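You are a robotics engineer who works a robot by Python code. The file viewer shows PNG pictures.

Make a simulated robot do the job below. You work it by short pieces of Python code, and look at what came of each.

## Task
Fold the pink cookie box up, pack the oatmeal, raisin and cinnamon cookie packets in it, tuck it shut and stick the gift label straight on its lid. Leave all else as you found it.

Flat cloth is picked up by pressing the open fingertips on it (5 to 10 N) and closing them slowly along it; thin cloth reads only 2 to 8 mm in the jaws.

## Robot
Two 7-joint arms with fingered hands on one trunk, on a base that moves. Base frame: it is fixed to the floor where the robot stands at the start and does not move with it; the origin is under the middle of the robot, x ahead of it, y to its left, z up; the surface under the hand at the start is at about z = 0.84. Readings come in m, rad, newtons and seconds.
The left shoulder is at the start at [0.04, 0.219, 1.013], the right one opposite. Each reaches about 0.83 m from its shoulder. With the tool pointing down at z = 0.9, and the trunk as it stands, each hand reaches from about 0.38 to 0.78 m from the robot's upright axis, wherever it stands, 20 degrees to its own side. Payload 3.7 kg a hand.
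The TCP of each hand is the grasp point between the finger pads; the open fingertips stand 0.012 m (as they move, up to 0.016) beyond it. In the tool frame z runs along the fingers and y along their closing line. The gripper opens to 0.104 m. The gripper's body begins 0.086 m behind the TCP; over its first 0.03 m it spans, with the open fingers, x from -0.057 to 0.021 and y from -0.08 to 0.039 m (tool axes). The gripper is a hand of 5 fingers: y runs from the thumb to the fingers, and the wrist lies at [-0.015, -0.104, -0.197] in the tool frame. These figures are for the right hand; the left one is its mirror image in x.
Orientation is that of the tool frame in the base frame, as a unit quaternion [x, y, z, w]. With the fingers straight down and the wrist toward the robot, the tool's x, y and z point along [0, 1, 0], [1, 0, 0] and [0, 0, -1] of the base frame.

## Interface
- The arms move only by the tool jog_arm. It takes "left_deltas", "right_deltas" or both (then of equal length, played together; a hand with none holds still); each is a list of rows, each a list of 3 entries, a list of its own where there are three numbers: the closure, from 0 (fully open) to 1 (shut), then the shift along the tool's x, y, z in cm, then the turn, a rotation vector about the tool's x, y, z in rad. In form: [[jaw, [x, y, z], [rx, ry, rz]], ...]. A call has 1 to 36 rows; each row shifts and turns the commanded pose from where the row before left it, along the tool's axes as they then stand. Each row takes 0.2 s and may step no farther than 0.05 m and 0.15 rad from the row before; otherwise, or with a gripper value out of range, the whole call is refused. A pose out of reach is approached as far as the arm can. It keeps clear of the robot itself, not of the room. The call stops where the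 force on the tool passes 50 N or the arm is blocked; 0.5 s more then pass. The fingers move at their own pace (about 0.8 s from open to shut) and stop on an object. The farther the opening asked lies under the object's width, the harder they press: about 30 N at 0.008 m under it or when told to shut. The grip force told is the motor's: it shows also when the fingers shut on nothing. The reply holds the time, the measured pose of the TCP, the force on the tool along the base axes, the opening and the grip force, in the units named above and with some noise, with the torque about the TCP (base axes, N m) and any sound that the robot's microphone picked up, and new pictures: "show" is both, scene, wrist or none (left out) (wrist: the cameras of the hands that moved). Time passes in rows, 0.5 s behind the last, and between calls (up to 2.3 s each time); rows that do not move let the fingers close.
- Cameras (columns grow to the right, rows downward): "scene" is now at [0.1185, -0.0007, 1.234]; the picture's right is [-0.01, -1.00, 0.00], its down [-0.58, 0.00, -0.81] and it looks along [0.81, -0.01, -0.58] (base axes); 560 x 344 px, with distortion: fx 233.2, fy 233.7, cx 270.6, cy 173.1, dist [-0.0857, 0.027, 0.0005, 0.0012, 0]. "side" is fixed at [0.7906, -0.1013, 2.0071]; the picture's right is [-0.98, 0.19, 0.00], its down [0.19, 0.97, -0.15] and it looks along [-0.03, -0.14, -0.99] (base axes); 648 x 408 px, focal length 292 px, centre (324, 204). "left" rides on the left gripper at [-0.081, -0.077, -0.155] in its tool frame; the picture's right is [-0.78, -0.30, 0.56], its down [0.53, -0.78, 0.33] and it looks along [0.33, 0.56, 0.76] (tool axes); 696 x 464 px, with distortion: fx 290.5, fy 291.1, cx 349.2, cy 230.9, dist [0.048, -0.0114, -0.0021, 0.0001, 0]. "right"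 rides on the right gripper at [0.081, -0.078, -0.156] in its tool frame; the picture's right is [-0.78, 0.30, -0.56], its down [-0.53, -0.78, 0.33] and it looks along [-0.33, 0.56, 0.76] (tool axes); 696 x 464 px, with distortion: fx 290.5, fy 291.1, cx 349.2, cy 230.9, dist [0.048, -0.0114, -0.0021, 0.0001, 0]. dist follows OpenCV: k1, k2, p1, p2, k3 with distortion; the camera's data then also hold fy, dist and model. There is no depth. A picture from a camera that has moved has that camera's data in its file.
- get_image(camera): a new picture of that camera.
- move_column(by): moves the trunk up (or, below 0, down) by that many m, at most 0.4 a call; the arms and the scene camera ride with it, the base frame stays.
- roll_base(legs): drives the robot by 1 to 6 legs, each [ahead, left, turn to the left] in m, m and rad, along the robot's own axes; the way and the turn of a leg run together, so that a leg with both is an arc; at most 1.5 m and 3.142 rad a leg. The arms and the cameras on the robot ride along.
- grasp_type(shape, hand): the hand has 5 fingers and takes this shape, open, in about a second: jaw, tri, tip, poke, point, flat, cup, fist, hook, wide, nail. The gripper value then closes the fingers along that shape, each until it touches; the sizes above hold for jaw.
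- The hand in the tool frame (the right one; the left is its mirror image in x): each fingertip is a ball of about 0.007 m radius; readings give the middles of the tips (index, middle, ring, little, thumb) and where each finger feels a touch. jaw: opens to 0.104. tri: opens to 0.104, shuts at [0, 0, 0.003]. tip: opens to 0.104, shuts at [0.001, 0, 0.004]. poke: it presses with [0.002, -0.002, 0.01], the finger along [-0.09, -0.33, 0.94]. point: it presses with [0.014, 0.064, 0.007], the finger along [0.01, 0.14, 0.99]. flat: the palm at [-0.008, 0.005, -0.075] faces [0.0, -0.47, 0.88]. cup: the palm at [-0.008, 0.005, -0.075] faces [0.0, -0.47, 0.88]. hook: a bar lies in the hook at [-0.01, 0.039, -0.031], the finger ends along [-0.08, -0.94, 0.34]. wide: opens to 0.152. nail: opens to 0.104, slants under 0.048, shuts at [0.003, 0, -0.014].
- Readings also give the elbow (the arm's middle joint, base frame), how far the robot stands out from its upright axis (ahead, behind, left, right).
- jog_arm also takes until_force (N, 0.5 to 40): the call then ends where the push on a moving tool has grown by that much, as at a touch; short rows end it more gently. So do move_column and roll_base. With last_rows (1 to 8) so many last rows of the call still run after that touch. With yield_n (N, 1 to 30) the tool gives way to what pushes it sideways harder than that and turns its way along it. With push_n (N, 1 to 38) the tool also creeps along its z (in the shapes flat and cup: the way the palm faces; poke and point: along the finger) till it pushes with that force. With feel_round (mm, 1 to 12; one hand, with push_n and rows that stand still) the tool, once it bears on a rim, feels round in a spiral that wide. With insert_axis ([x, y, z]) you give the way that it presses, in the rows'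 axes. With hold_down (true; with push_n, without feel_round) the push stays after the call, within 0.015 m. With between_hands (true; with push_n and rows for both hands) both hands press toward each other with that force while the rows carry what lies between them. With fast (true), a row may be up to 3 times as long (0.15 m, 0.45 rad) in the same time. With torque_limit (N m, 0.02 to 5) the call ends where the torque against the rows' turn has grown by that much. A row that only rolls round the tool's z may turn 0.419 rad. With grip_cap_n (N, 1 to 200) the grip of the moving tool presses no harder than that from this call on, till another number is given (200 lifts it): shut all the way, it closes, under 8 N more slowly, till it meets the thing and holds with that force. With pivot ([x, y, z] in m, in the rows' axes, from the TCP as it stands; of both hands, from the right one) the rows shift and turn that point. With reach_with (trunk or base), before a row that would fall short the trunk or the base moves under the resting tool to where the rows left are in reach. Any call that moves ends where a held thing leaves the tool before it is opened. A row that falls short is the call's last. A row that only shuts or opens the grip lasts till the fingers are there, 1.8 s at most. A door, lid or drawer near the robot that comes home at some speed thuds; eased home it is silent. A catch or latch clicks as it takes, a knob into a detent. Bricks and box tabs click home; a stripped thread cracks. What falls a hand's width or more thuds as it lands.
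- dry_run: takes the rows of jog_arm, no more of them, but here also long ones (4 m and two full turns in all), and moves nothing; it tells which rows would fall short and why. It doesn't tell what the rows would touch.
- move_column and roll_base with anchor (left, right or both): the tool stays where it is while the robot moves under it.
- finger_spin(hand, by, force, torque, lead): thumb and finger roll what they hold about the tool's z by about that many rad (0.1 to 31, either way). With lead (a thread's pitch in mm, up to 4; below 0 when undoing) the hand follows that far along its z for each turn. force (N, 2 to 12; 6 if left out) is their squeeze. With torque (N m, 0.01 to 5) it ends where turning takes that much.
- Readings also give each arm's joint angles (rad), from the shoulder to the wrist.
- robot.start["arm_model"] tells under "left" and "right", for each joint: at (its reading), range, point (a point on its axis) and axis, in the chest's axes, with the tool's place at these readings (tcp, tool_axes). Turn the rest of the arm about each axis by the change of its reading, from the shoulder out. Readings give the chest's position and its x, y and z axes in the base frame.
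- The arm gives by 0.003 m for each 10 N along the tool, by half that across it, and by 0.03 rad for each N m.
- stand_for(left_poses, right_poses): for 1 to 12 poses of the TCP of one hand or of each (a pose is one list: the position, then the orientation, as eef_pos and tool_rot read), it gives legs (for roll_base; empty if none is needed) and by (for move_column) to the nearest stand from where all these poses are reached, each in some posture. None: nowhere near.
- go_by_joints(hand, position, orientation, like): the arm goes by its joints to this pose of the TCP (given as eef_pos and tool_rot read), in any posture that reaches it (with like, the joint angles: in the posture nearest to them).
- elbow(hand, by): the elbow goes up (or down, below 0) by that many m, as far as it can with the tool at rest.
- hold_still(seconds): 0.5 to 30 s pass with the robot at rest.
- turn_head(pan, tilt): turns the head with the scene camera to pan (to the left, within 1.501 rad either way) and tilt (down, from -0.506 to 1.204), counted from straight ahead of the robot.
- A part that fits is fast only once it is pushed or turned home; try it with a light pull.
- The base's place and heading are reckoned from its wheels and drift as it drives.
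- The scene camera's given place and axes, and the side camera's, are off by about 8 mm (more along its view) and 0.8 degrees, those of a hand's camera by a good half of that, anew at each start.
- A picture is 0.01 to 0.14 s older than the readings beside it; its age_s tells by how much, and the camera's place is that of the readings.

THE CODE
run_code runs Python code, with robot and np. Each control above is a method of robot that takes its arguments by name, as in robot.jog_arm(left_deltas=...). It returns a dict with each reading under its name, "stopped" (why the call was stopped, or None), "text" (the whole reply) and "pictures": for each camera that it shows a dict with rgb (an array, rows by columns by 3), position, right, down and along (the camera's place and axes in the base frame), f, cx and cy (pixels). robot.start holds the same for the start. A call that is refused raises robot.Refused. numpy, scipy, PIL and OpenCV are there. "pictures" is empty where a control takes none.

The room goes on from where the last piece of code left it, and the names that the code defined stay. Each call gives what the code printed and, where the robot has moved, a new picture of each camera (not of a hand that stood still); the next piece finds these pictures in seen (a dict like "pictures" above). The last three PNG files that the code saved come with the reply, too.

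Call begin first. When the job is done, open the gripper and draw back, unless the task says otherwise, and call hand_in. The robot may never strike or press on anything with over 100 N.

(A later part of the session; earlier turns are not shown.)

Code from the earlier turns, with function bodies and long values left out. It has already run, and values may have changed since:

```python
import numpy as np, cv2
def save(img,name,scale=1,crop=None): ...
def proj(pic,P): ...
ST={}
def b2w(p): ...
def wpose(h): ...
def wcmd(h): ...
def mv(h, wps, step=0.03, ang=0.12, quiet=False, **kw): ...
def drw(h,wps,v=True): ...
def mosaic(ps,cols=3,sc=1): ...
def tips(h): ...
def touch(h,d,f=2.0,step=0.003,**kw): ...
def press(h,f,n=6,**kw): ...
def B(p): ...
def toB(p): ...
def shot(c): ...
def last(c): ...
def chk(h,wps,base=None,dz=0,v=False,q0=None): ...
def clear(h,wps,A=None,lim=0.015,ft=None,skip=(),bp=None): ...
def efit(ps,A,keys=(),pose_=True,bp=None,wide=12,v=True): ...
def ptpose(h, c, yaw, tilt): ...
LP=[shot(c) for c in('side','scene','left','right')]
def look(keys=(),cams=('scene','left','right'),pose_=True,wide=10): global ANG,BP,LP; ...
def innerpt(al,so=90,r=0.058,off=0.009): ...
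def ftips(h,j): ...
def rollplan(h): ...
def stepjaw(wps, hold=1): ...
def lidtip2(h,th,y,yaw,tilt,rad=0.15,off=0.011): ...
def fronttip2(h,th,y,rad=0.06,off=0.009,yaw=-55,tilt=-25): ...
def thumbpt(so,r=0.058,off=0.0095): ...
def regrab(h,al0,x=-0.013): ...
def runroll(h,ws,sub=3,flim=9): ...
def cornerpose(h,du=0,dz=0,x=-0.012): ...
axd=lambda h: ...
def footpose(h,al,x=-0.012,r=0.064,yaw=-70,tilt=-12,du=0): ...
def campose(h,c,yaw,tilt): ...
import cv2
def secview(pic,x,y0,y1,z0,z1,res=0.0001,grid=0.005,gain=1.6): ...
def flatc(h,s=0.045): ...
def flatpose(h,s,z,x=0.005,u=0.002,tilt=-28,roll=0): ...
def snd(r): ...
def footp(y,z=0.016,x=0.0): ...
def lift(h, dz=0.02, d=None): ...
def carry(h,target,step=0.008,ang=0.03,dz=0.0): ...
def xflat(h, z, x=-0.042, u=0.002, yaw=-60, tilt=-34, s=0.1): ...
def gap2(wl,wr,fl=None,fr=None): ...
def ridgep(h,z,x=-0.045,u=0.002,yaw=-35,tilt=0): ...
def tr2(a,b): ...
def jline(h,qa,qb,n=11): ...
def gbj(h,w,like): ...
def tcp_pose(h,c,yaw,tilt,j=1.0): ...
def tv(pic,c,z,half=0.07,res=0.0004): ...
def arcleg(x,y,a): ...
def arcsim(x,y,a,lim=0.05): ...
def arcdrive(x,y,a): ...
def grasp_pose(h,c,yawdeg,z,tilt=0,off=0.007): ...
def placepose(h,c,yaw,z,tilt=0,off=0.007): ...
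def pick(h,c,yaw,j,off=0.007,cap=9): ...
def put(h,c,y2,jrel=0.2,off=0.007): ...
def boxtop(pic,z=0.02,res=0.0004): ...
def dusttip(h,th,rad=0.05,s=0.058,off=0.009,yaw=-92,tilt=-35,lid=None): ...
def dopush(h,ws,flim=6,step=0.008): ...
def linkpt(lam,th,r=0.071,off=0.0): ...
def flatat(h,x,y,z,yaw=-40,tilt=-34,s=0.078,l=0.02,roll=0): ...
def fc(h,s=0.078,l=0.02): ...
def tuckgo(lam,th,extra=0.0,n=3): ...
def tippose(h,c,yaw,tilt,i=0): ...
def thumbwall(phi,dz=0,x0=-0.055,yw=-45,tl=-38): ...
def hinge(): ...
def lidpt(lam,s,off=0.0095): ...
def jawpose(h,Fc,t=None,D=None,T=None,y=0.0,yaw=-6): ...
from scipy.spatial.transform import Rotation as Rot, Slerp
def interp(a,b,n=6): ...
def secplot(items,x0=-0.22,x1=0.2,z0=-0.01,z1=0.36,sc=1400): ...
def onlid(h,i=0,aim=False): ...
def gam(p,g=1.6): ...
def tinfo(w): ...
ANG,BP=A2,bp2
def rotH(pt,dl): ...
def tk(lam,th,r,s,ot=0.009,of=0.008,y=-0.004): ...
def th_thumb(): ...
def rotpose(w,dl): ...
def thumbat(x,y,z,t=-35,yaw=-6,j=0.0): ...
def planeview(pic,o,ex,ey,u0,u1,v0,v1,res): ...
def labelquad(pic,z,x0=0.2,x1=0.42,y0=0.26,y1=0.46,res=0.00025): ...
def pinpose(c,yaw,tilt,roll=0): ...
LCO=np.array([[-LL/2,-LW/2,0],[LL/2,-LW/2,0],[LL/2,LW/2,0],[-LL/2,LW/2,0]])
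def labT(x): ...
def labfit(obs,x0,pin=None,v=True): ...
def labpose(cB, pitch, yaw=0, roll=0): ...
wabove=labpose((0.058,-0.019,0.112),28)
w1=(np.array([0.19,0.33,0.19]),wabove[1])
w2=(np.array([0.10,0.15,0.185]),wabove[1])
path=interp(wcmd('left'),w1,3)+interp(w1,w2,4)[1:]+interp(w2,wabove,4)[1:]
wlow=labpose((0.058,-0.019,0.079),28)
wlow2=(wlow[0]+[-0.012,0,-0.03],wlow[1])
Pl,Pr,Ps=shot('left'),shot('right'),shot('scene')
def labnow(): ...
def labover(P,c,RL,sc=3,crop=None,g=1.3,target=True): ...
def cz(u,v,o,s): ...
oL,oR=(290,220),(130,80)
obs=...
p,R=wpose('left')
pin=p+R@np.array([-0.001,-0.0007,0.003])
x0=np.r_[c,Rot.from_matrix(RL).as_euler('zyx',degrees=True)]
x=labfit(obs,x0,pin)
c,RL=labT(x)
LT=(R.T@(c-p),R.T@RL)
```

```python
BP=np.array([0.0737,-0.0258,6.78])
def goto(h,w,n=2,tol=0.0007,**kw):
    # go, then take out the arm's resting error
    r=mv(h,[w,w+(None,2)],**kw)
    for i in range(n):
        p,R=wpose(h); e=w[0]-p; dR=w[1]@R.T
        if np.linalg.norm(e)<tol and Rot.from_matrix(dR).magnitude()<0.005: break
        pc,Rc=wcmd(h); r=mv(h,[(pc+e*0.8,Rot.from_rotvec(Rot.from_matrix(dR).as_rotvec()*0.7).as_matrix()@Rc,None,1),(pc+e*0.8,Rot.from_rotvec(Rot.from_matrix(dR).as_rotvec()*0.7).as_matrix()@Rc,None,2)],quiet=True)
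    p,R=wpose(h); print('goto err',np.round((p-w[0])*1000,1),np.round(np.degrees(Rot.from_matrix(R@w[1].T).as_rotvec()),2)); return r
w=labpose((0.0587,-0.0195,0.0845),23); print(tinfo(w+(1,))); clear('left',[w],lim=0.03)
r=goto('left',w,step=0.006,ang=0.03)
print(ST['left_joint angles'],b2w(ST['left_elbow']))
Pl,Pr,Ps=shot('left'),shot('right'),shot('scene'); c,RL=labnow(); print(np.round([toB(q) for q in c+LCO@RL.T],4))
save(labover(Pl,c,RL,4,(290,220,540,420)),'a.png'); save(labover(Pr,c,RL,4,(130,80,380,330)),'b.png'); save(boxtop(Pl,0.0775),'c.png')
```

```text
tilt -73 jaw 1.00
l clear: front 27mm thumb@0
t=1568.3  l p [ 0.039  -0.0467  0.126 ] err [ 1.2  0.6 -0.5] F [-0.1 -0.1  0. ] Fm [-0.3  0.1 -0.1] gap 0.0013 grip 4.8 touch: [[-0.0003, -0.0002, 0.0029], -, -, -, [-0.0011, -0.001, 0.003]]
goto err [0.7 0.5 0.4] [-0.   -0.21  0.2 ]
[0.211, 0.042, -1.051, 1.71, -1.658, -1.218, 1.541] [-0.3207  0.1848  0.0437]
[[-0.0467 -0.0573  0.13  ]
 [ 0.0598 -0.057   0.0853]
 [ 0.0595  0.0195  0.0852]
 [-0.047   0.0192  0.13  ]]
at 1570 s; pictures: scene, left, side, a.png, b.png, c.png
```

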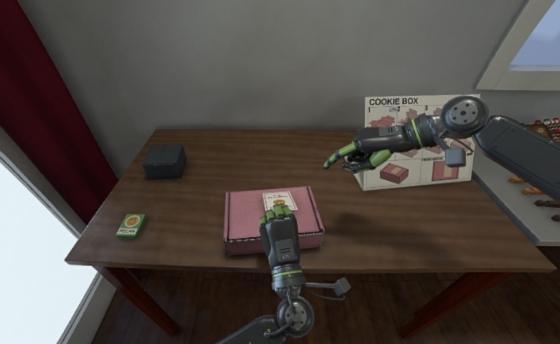

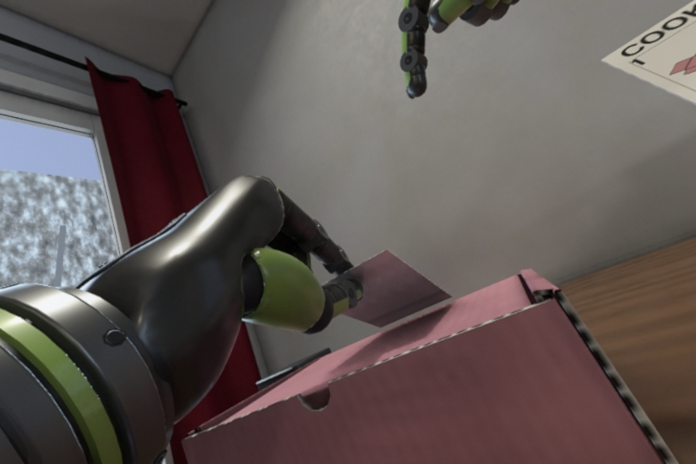

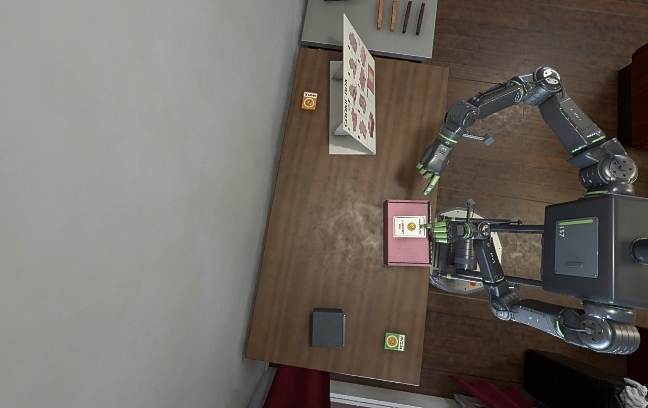

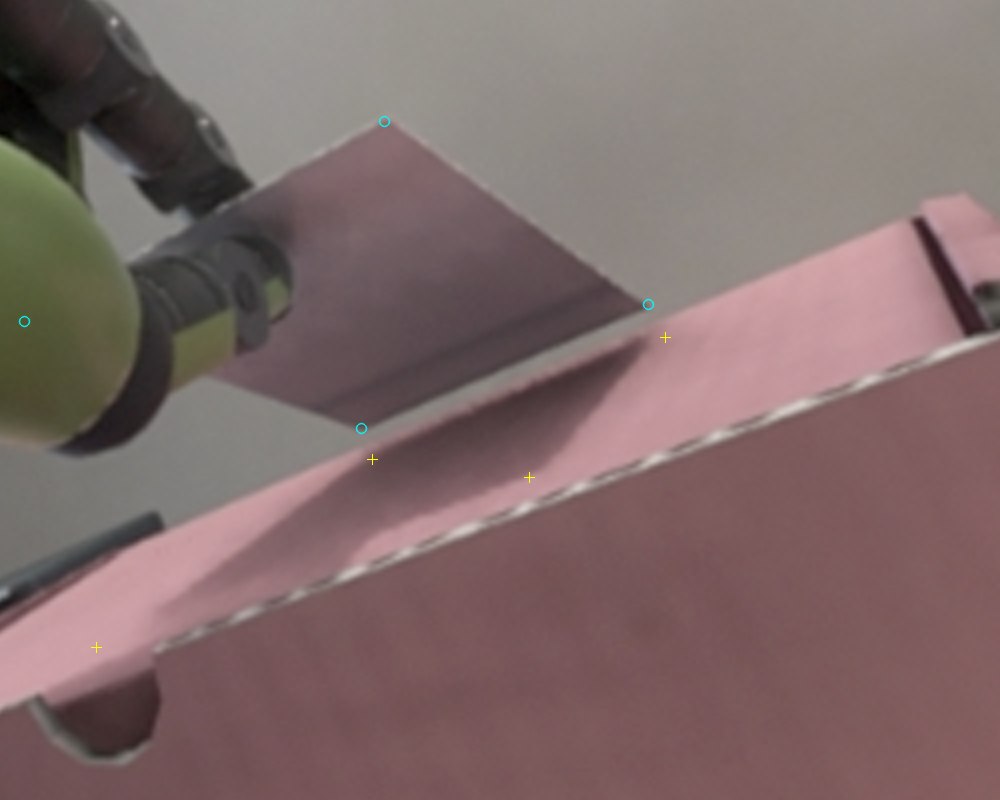

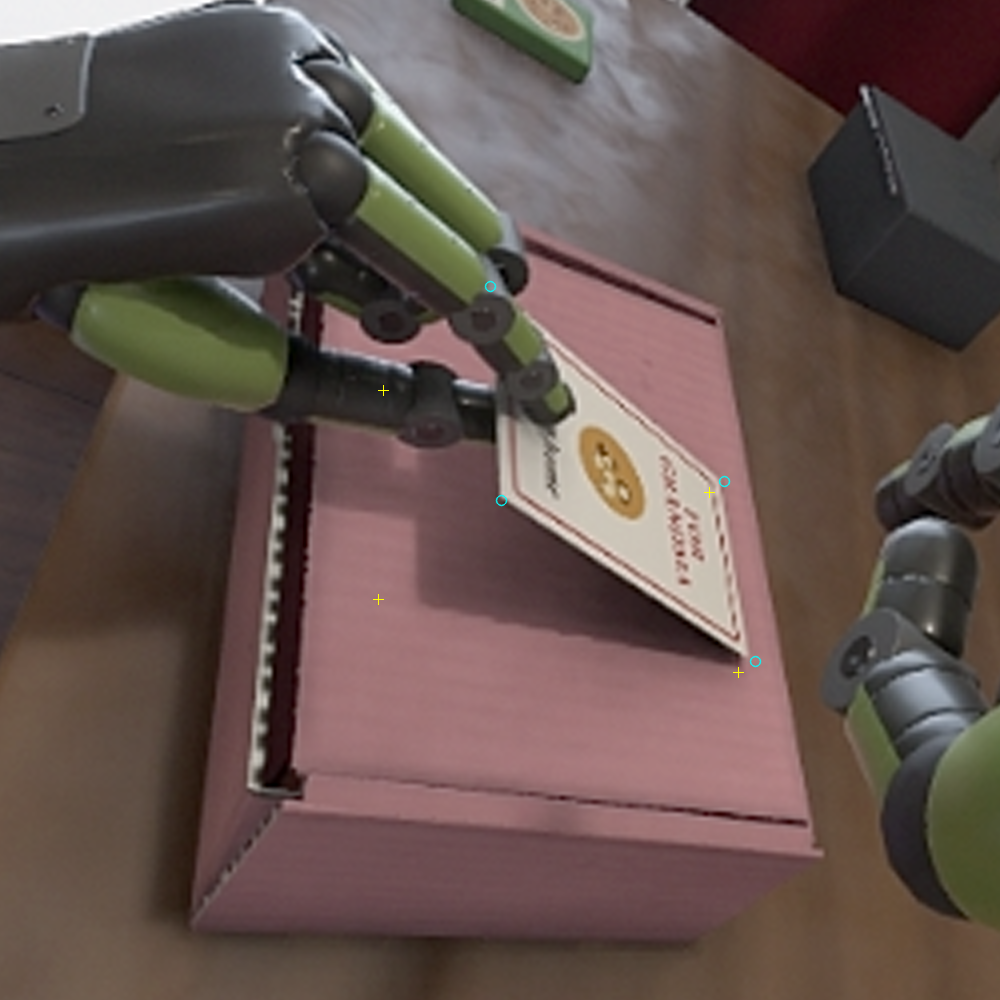

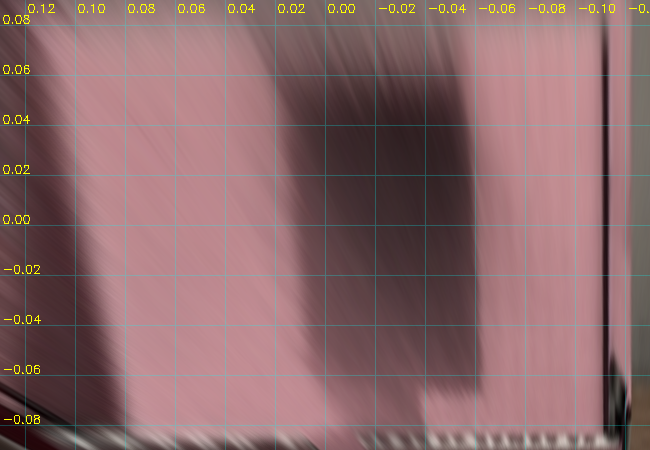

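```python
A1=boxtop(Pr,0.0775)
wf=ptpose('right',(0.053,0.0195,0.118),-72,-10)
print(gap2(wcmd('left'),wf), chk('right',interp(wcmd('right'),wf,4),v=True)); clear('right',[wf],lim=0.03)
if drw('right',[wf]): r=goto('right',wf,step=0.015,ang=0.06)
Pr=shot('right'); Ps=shot('scene'); c,RL=labnow(); print(Pr['position'],toB(tips('right')[0]))
save(labover(Pr,c,RL,2),'a.png'); save(mosaic([A1,boxtop(Pr,0.0775)],2),'b.png')
```

```text
[ 1.17  0.92 -0.91  1.63  1.89 -1.18 -0.69] elbow [-0.21 -0.49  0.28] wrist [ 0.04 -0.35  0.38]
[ 1.11  0.76 -0.87  1.54  1.76 -1.22 -0.71] elbow [-0.18 -0.46  0.26] wrist [ 0.06 -0.32  0.35]
[ 1.09  0.62 -0.9   1.41  1.68 -1.22 -0.77] elbow [-0.15 -0.42  0.24] wrist [ 0.09 -0.28  0.31]
[ 1.1   0.47 -0.93  1.24  1.63 -1.22 -0.85] elbow [-0.13 -0.38  0.23] wrist [ 0.12 -0.24  0.28]
64mm index/thumb 0.83(j6) 0.79(j6) 0.79(j6) 0.79(j6)
r clear: ok
right every row is in reach
t=1572.9  r p [ 0.1281 -0.1052  0.1085] err [-1.9 -3.8  0.8] F [ 0.2  0.4 -1.1] Fm [ 0.1 -0.3 -0.3] gap 0.0962
goto err [ 0.   0.9 -0.1] [-0.01 -0.14  0.21]
[ 0.0296 -0.1873  0.2519] [ 0.0521 -0.0179  0.1185]
at 1574 s; pictures: scene, right, side, a.png, b.png
```

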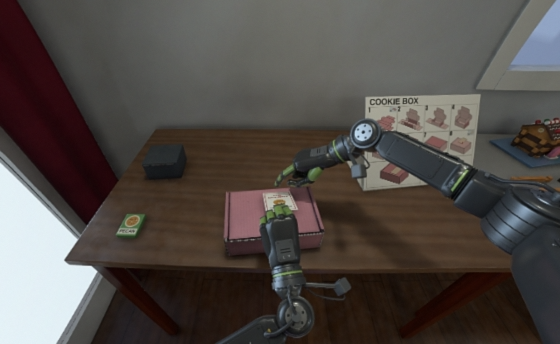

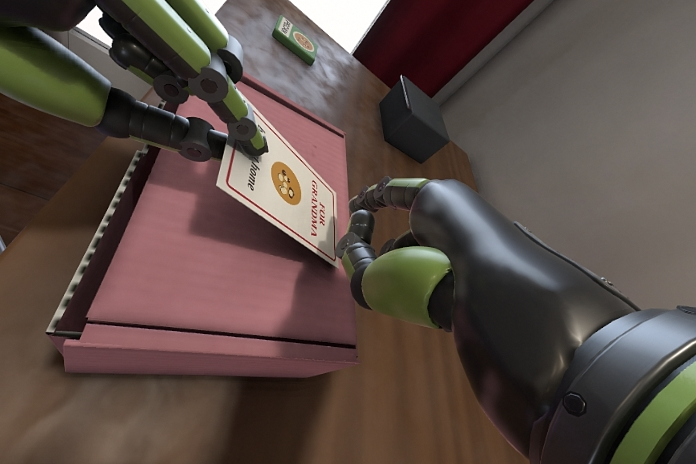

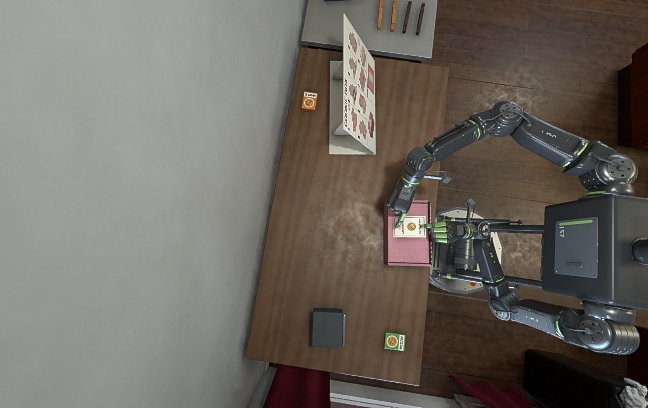

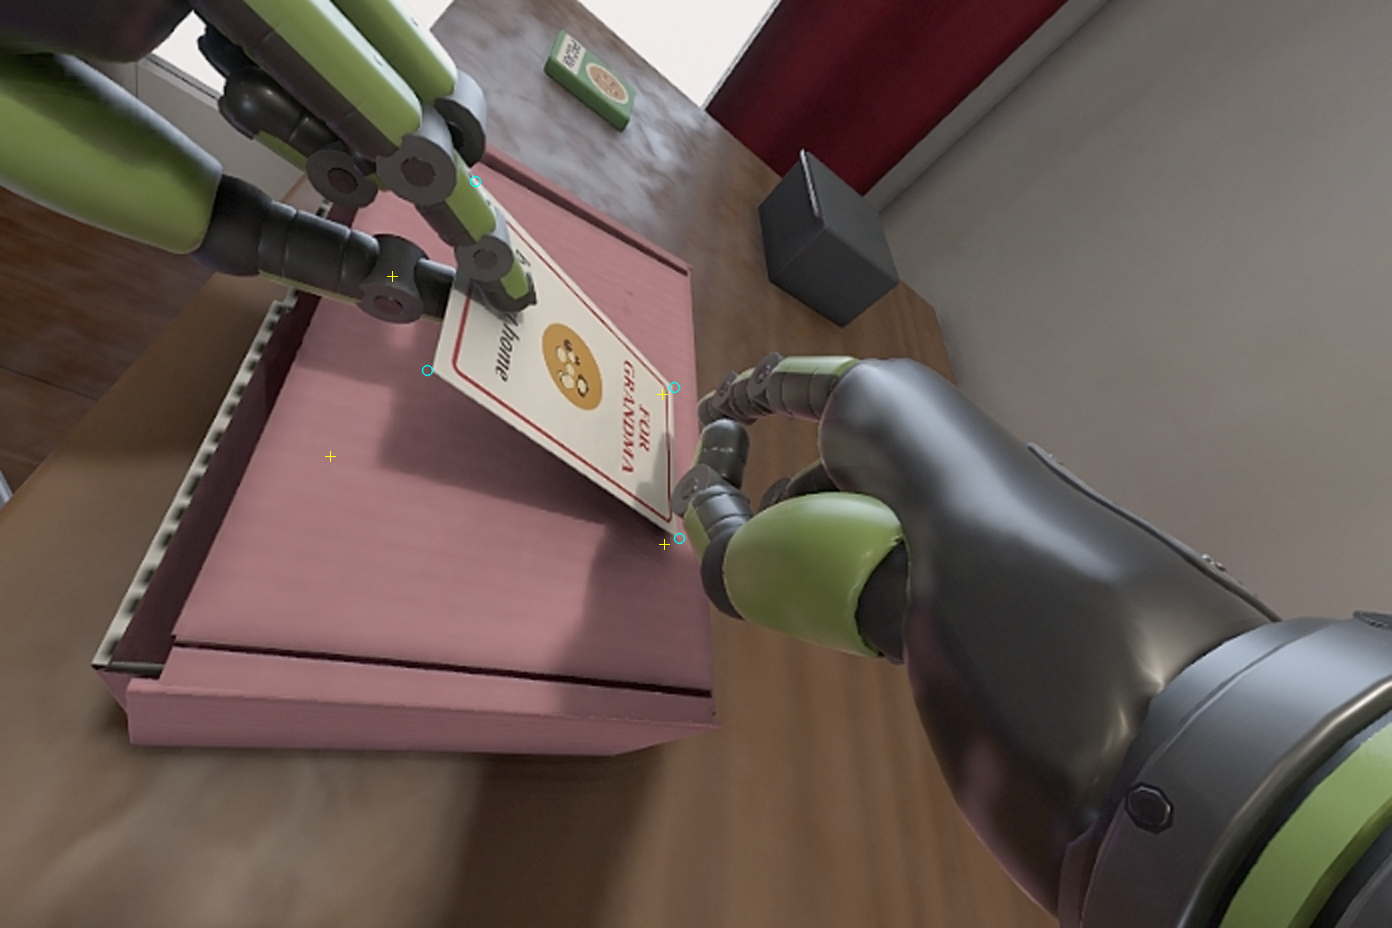

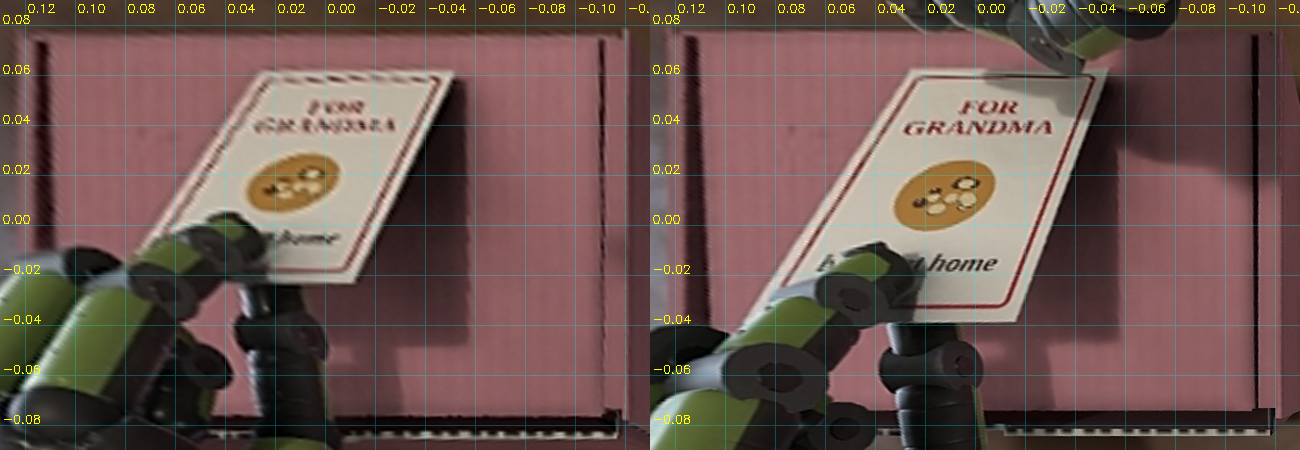

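```python
w=labpose((0.0580,-0.0203,0.0768),23)
r=goto('left',w,n=1,step=0.003); print(snd(r),ST['left_touch'])
Pl,Pr=shot('left'),shot('right'); c,RL=labnow()
save(labover(Pl,c,RL,4,(290,220,540,420)),'a.png'); save(boxtop(Pr,0.0775),'b.png',1.6)
```

```text
t=1575.7  l p [ 0.0395 -0.0449  0.1183] err [ 2.3  3.3 -0.5] F [-0.3 -0.1  0. ] Fm [0.2 0.  0. ] gap 0.0013 grip 5.4 touch: [[-0.0009, -0.001, 0.0035], -, -, -, [-0.0013, -0.0003, 0.0029]]
goto err [-0.1 -0.4 -1.3] [0.06 0.53 0.26]
[] [[-0.0017, -0.001, 0.0027], None, None, None, [-0.0022, -0.0012, 0.0021]]
at 1576 s; pictures: scene, left, side, a.png, b.png
```

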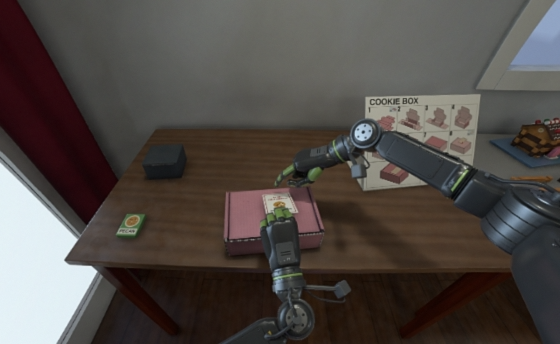

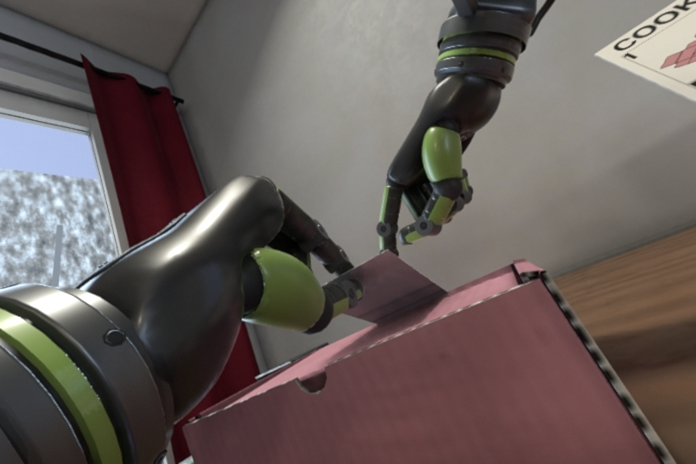

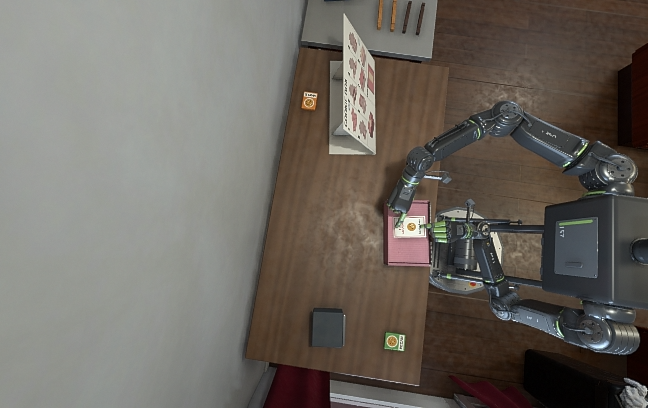

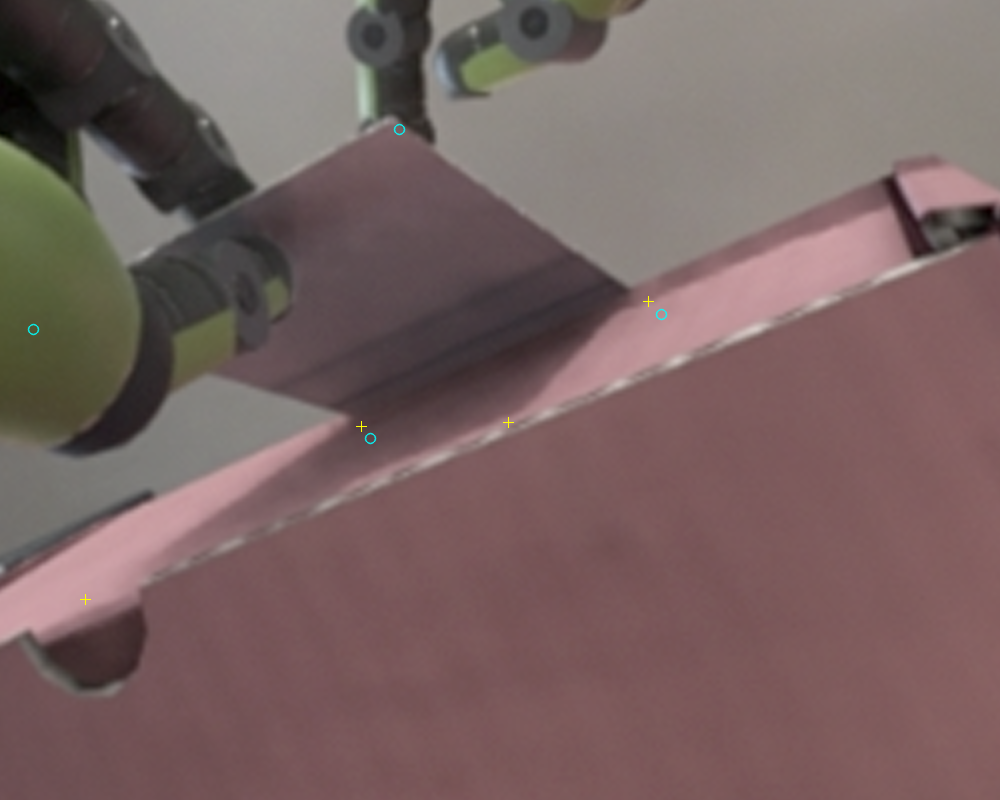

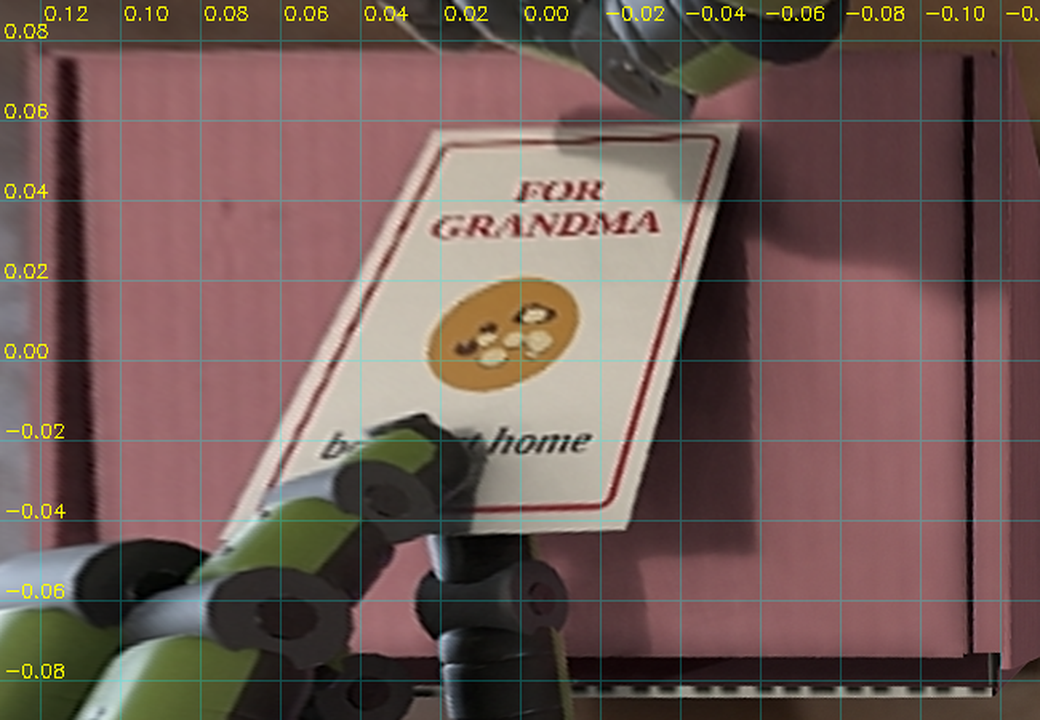

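```python
p,R=wcmd('left'); r=mv('left',[(p+[0,0,0.006],R,None,3),(p+[0,0,0.006],R,None,2)]); print(snd(r))
Pl,Pr=shot('left'),shot('right'); c,RL=labnow(); print(np.round([toB(q) for q in c+LCO@RL.T],4))
save(labover(Pl,c,RL,4,(290,220,540,420)),'a.png'); save(boxtop(Pr,0.079),'b.png',1.6); save(labover(Pr,c,RL,4,(160,70,380,300)),'c.png')
```

```text
t=1577.5  l p [ 0.0353 -0.0499  0.1253] err [-0.1  0.9  0.1] F [-0.1 -0.   0. ] Fm [-0.1  0.1 -0.4] gap 0.0013 grip 5.2 touch: [[-0.0005, -0.0017, 0.0025], -, -, -, [-0.001, -0.001, 0.0033]]
[]
[[-0.0502 -0.0601  0.1284]
 [ 0.0557 -0.0596  0.0825]
 [ 0.0555  0.0169  0.0826]
 [-0.0505  0.0164  0.1285]]
at 1578 s; pictures: scene, left, side, a.png, b.png, c.png
```

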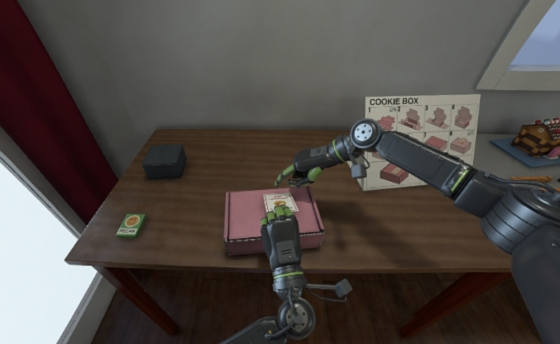

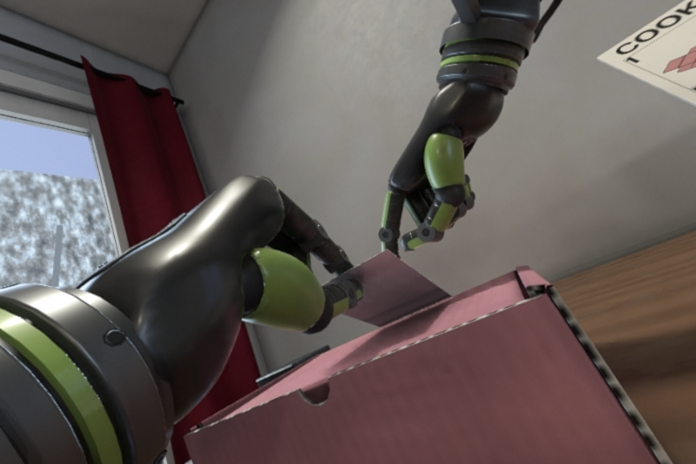

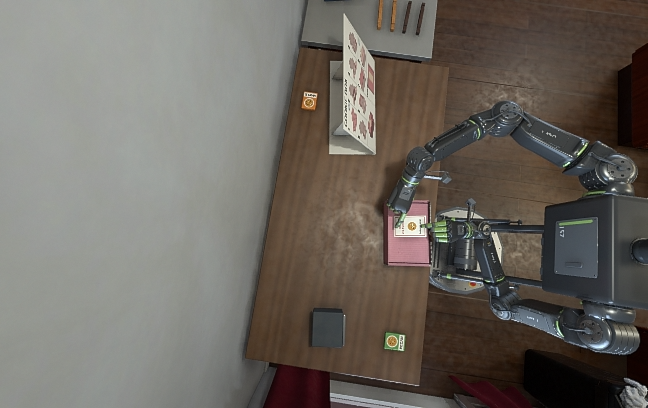

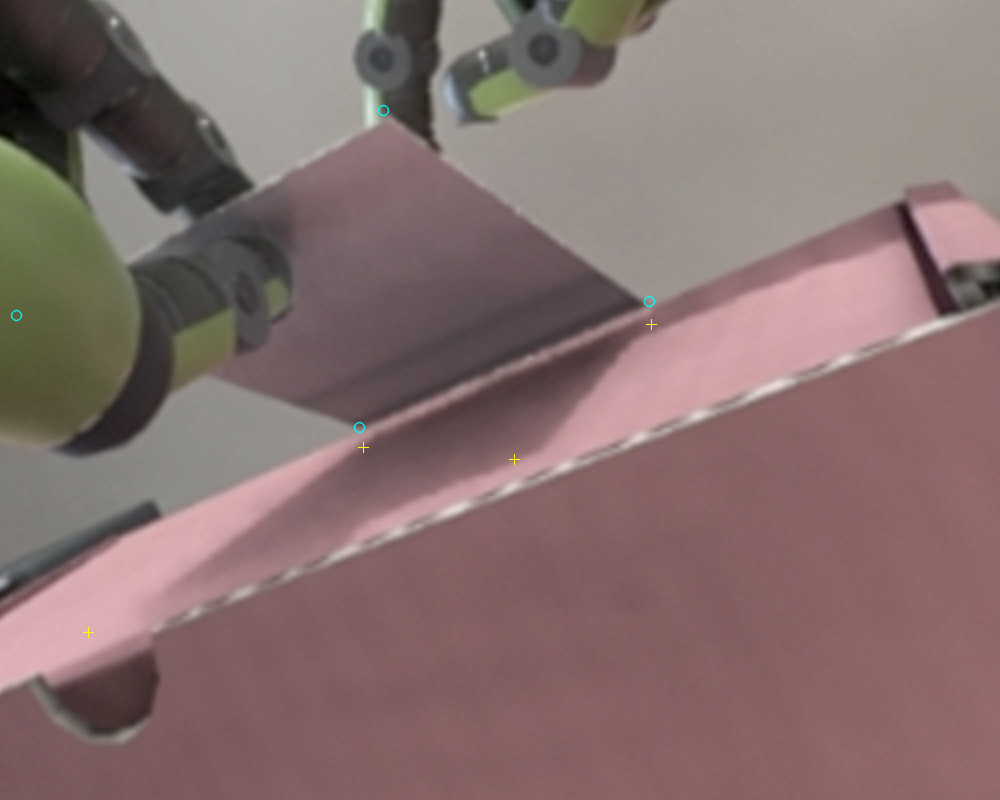

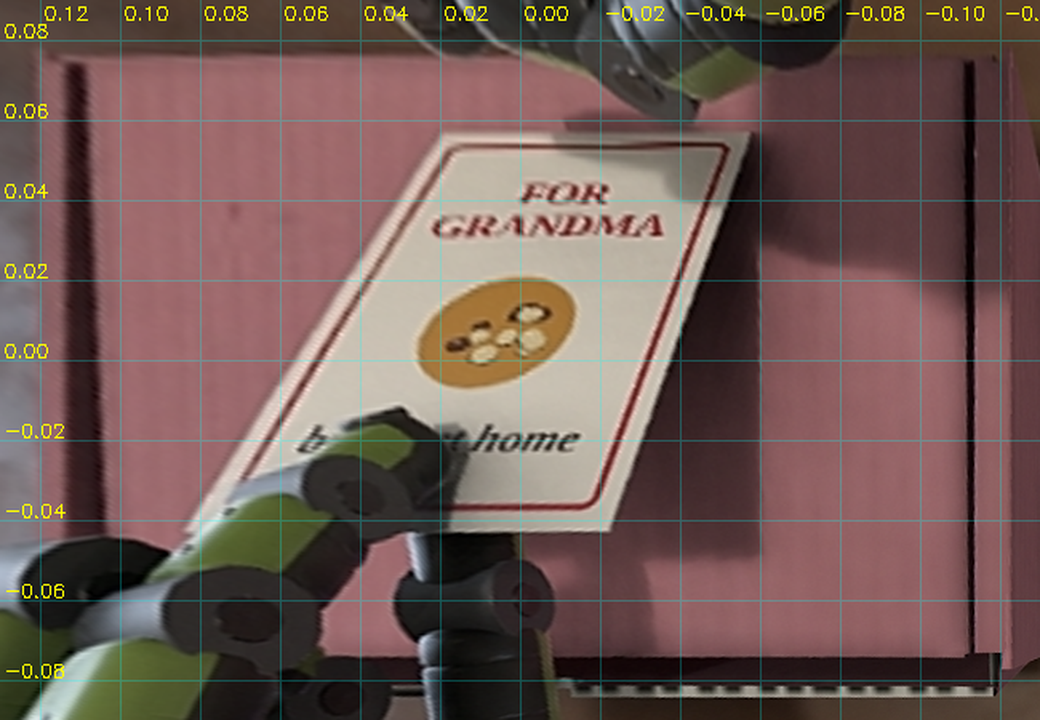

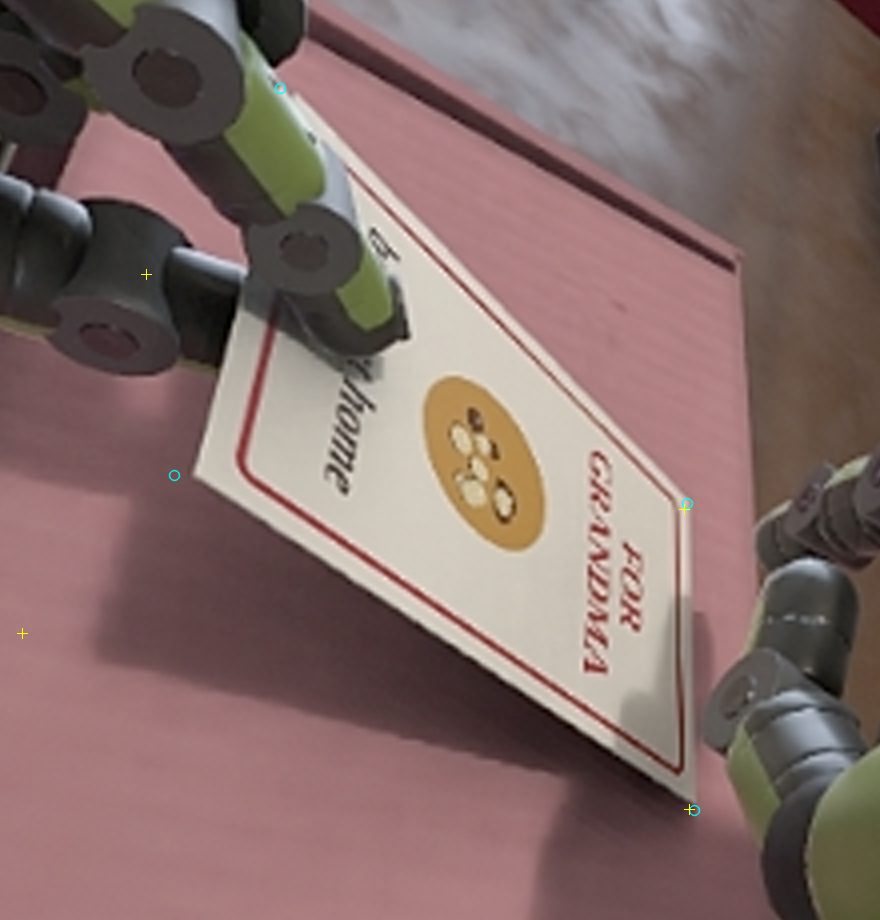

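```python
p,R=wcmd('left'); d=B((0.002,0.0015,0))-B((0,0,0))
r=mv('left',[(p+d,R,None,2),(p+d,R,None,2),(p+d+[0,0,-0.005],R,None,3),(p+d+[0,0,-0.005],R,None,2)])
Pl,Pr=shot('left'),shot('right'); c,RL=labnow(); print(np.round([toB(q) for q in c+LCO@RL.T],4))
save(labover(Pl,c,RL,4,(290,220,540,420)),'a.png'); save(boxtop(Pr,0.079),'b.png',1.6)
```

```text
t=1579.4  l p [ 0.0375 -0.0496  0.1185] err [ 0.3 -0.4 -1.7] F [0.  0.9 0.4] Fm [0.7 0.4 0.2] gap 0.0013 grip 4.9 touch: [[-0.0015, -0.0014, 0.003], -, -, -, [-0.001, -0.0019, 0.0018]]
[[-0.048  -0.06    0.1216]
 [ 0.0579 -0.0594  0.0755]
 [ 0.0576  0.0171  0.0757]
 [-0.0483  0.0165  0.1218]]
at 1579 s; pictures: scene, left, side, a.png, b.png
```

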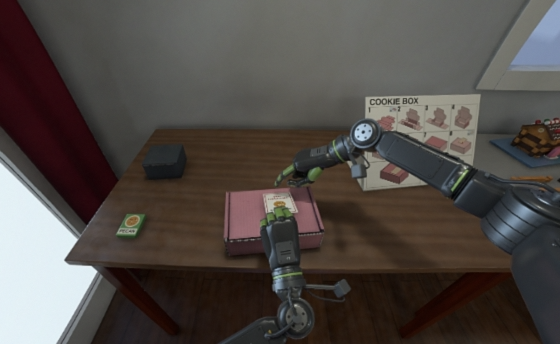

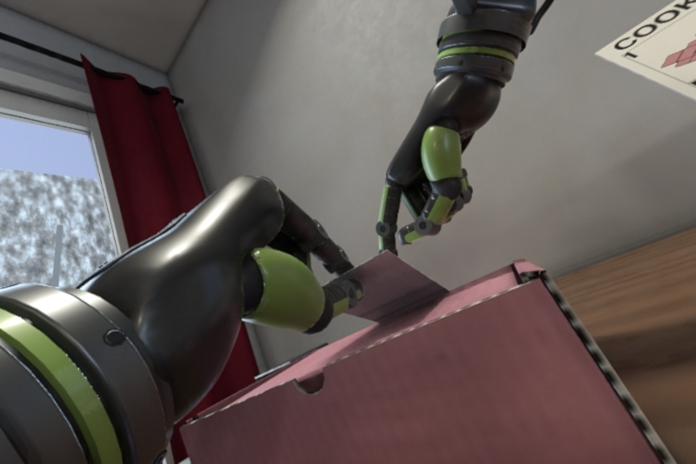

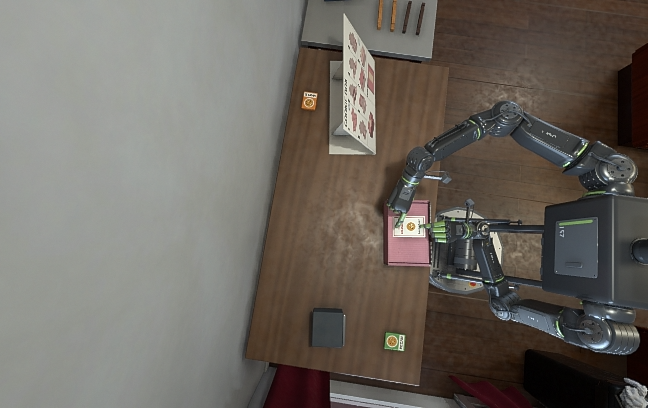

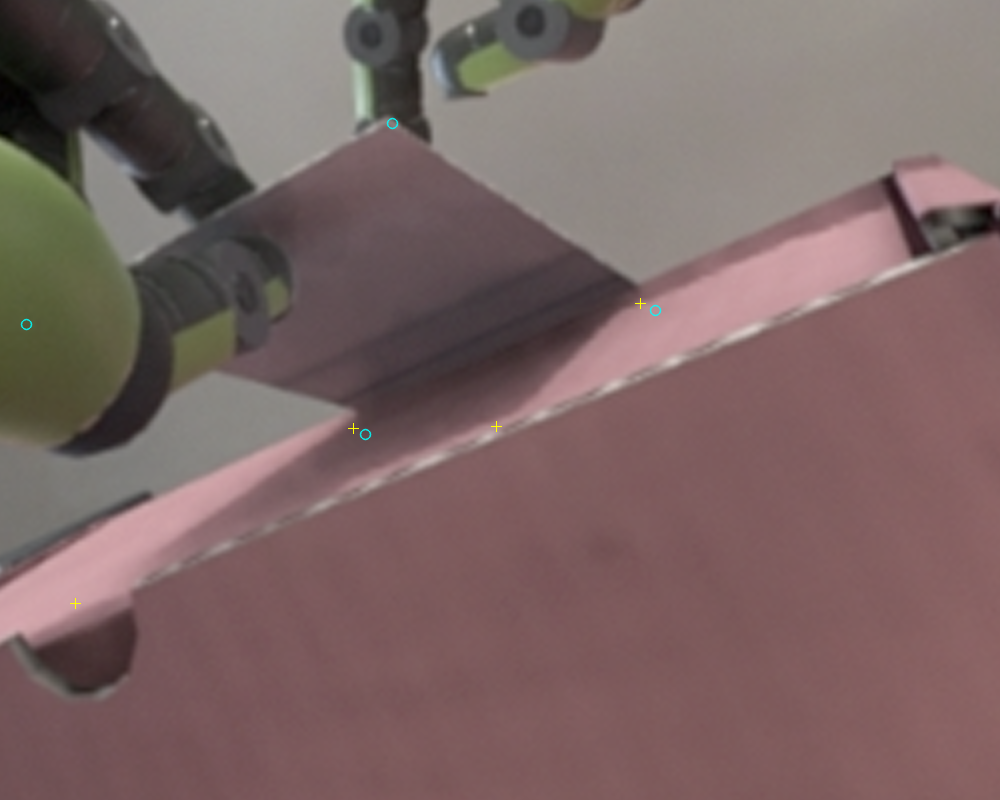

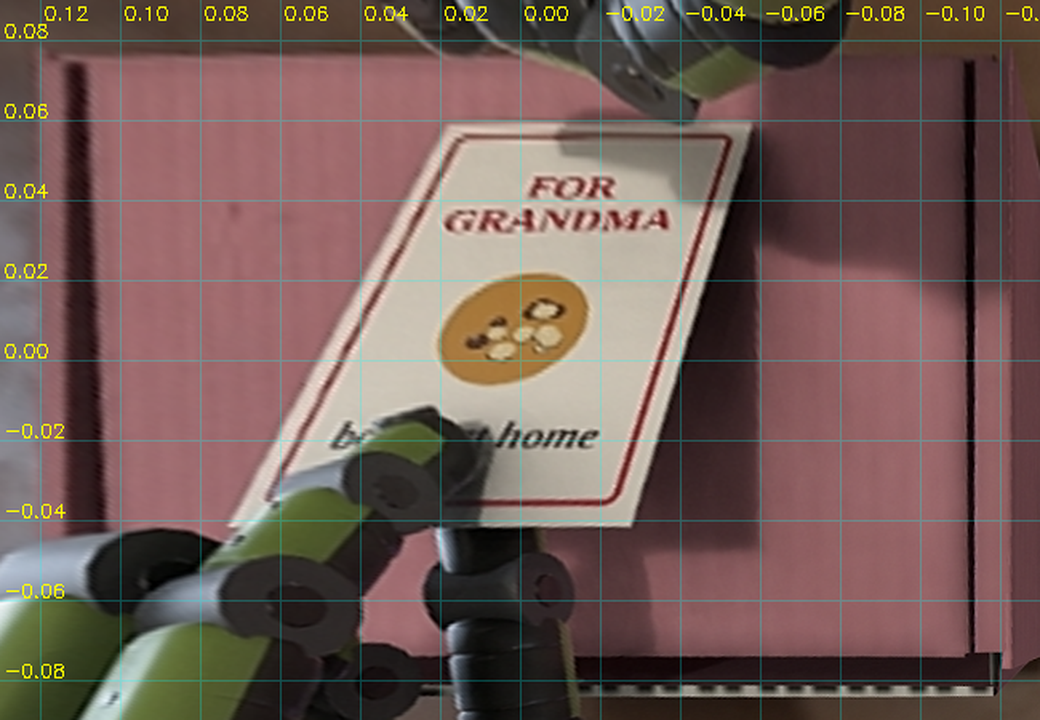

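```python
wf=ptpose('right',(0.0540,0.020,0.094),-72,-10)
r=goto('right',wf,n=1,step=0.006); print(toB(tips('right')[0]))
r=touch('right',[0,0,-0.012],f=1.5,step=0.001); print(toB(tips('right')[0]),ST['right_touch'],snd(r))
r=press('right',2.0,n=6,insert_axis=axd('right'),hold_down=True); print(toB(tips('right')[0]),ST['right_touch'],snd(r))
Pl,Pr=shot('left'),shot('right')
save(gam(Pr,1.3),'a.png',3,(130,60,430,330)); save(boxtop(Pr,0.079),'b.png',1.6)
```

```text
t=1580.9  r p [ 0.1313 -0.1059  0.0818] err [ 0.2 -4.1 -1.9] F [-0.3 -0.4 -0.2] Fm [-0.3  0.4 -0. ] gap 0.0962
goto err [ 0.3 -1.1 -0.3] [-0.16  0.31  0.14]
[ 0.0534 -0.0204  0.0942]
t=1584.2 STOP: stopped in row 10 (right hand): the force on the tool changed by as much as was asked; the commanded pose now   r p [ 0.1322 -0.1028  0.0755] F [ 1.2 -1.1  1.9] gap 0.0000 touch: [[0.0161, 0.0617, 0.0048], -, -, -, -]
[ 0.0542 -0.0205  0.0867] [[0.0161, 0.0617, 0.0048], None, None, None, None] []
t=1585.7  r p [ 0.1313 -0.1024  0.0757] F [0.3 0.2 2.8] Fm [0.5 0.1 1.9] gap 0.0000 touch: [[0.0168, 0.0609, 0.005], -, -, -, -]
[ 0.0535 -0.02    0.087 ] [[0.0168, 0.0609, 0.005], None, None, None, None] []
at 1586 s; pictures: scene, right, side, a.png, b.png
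```

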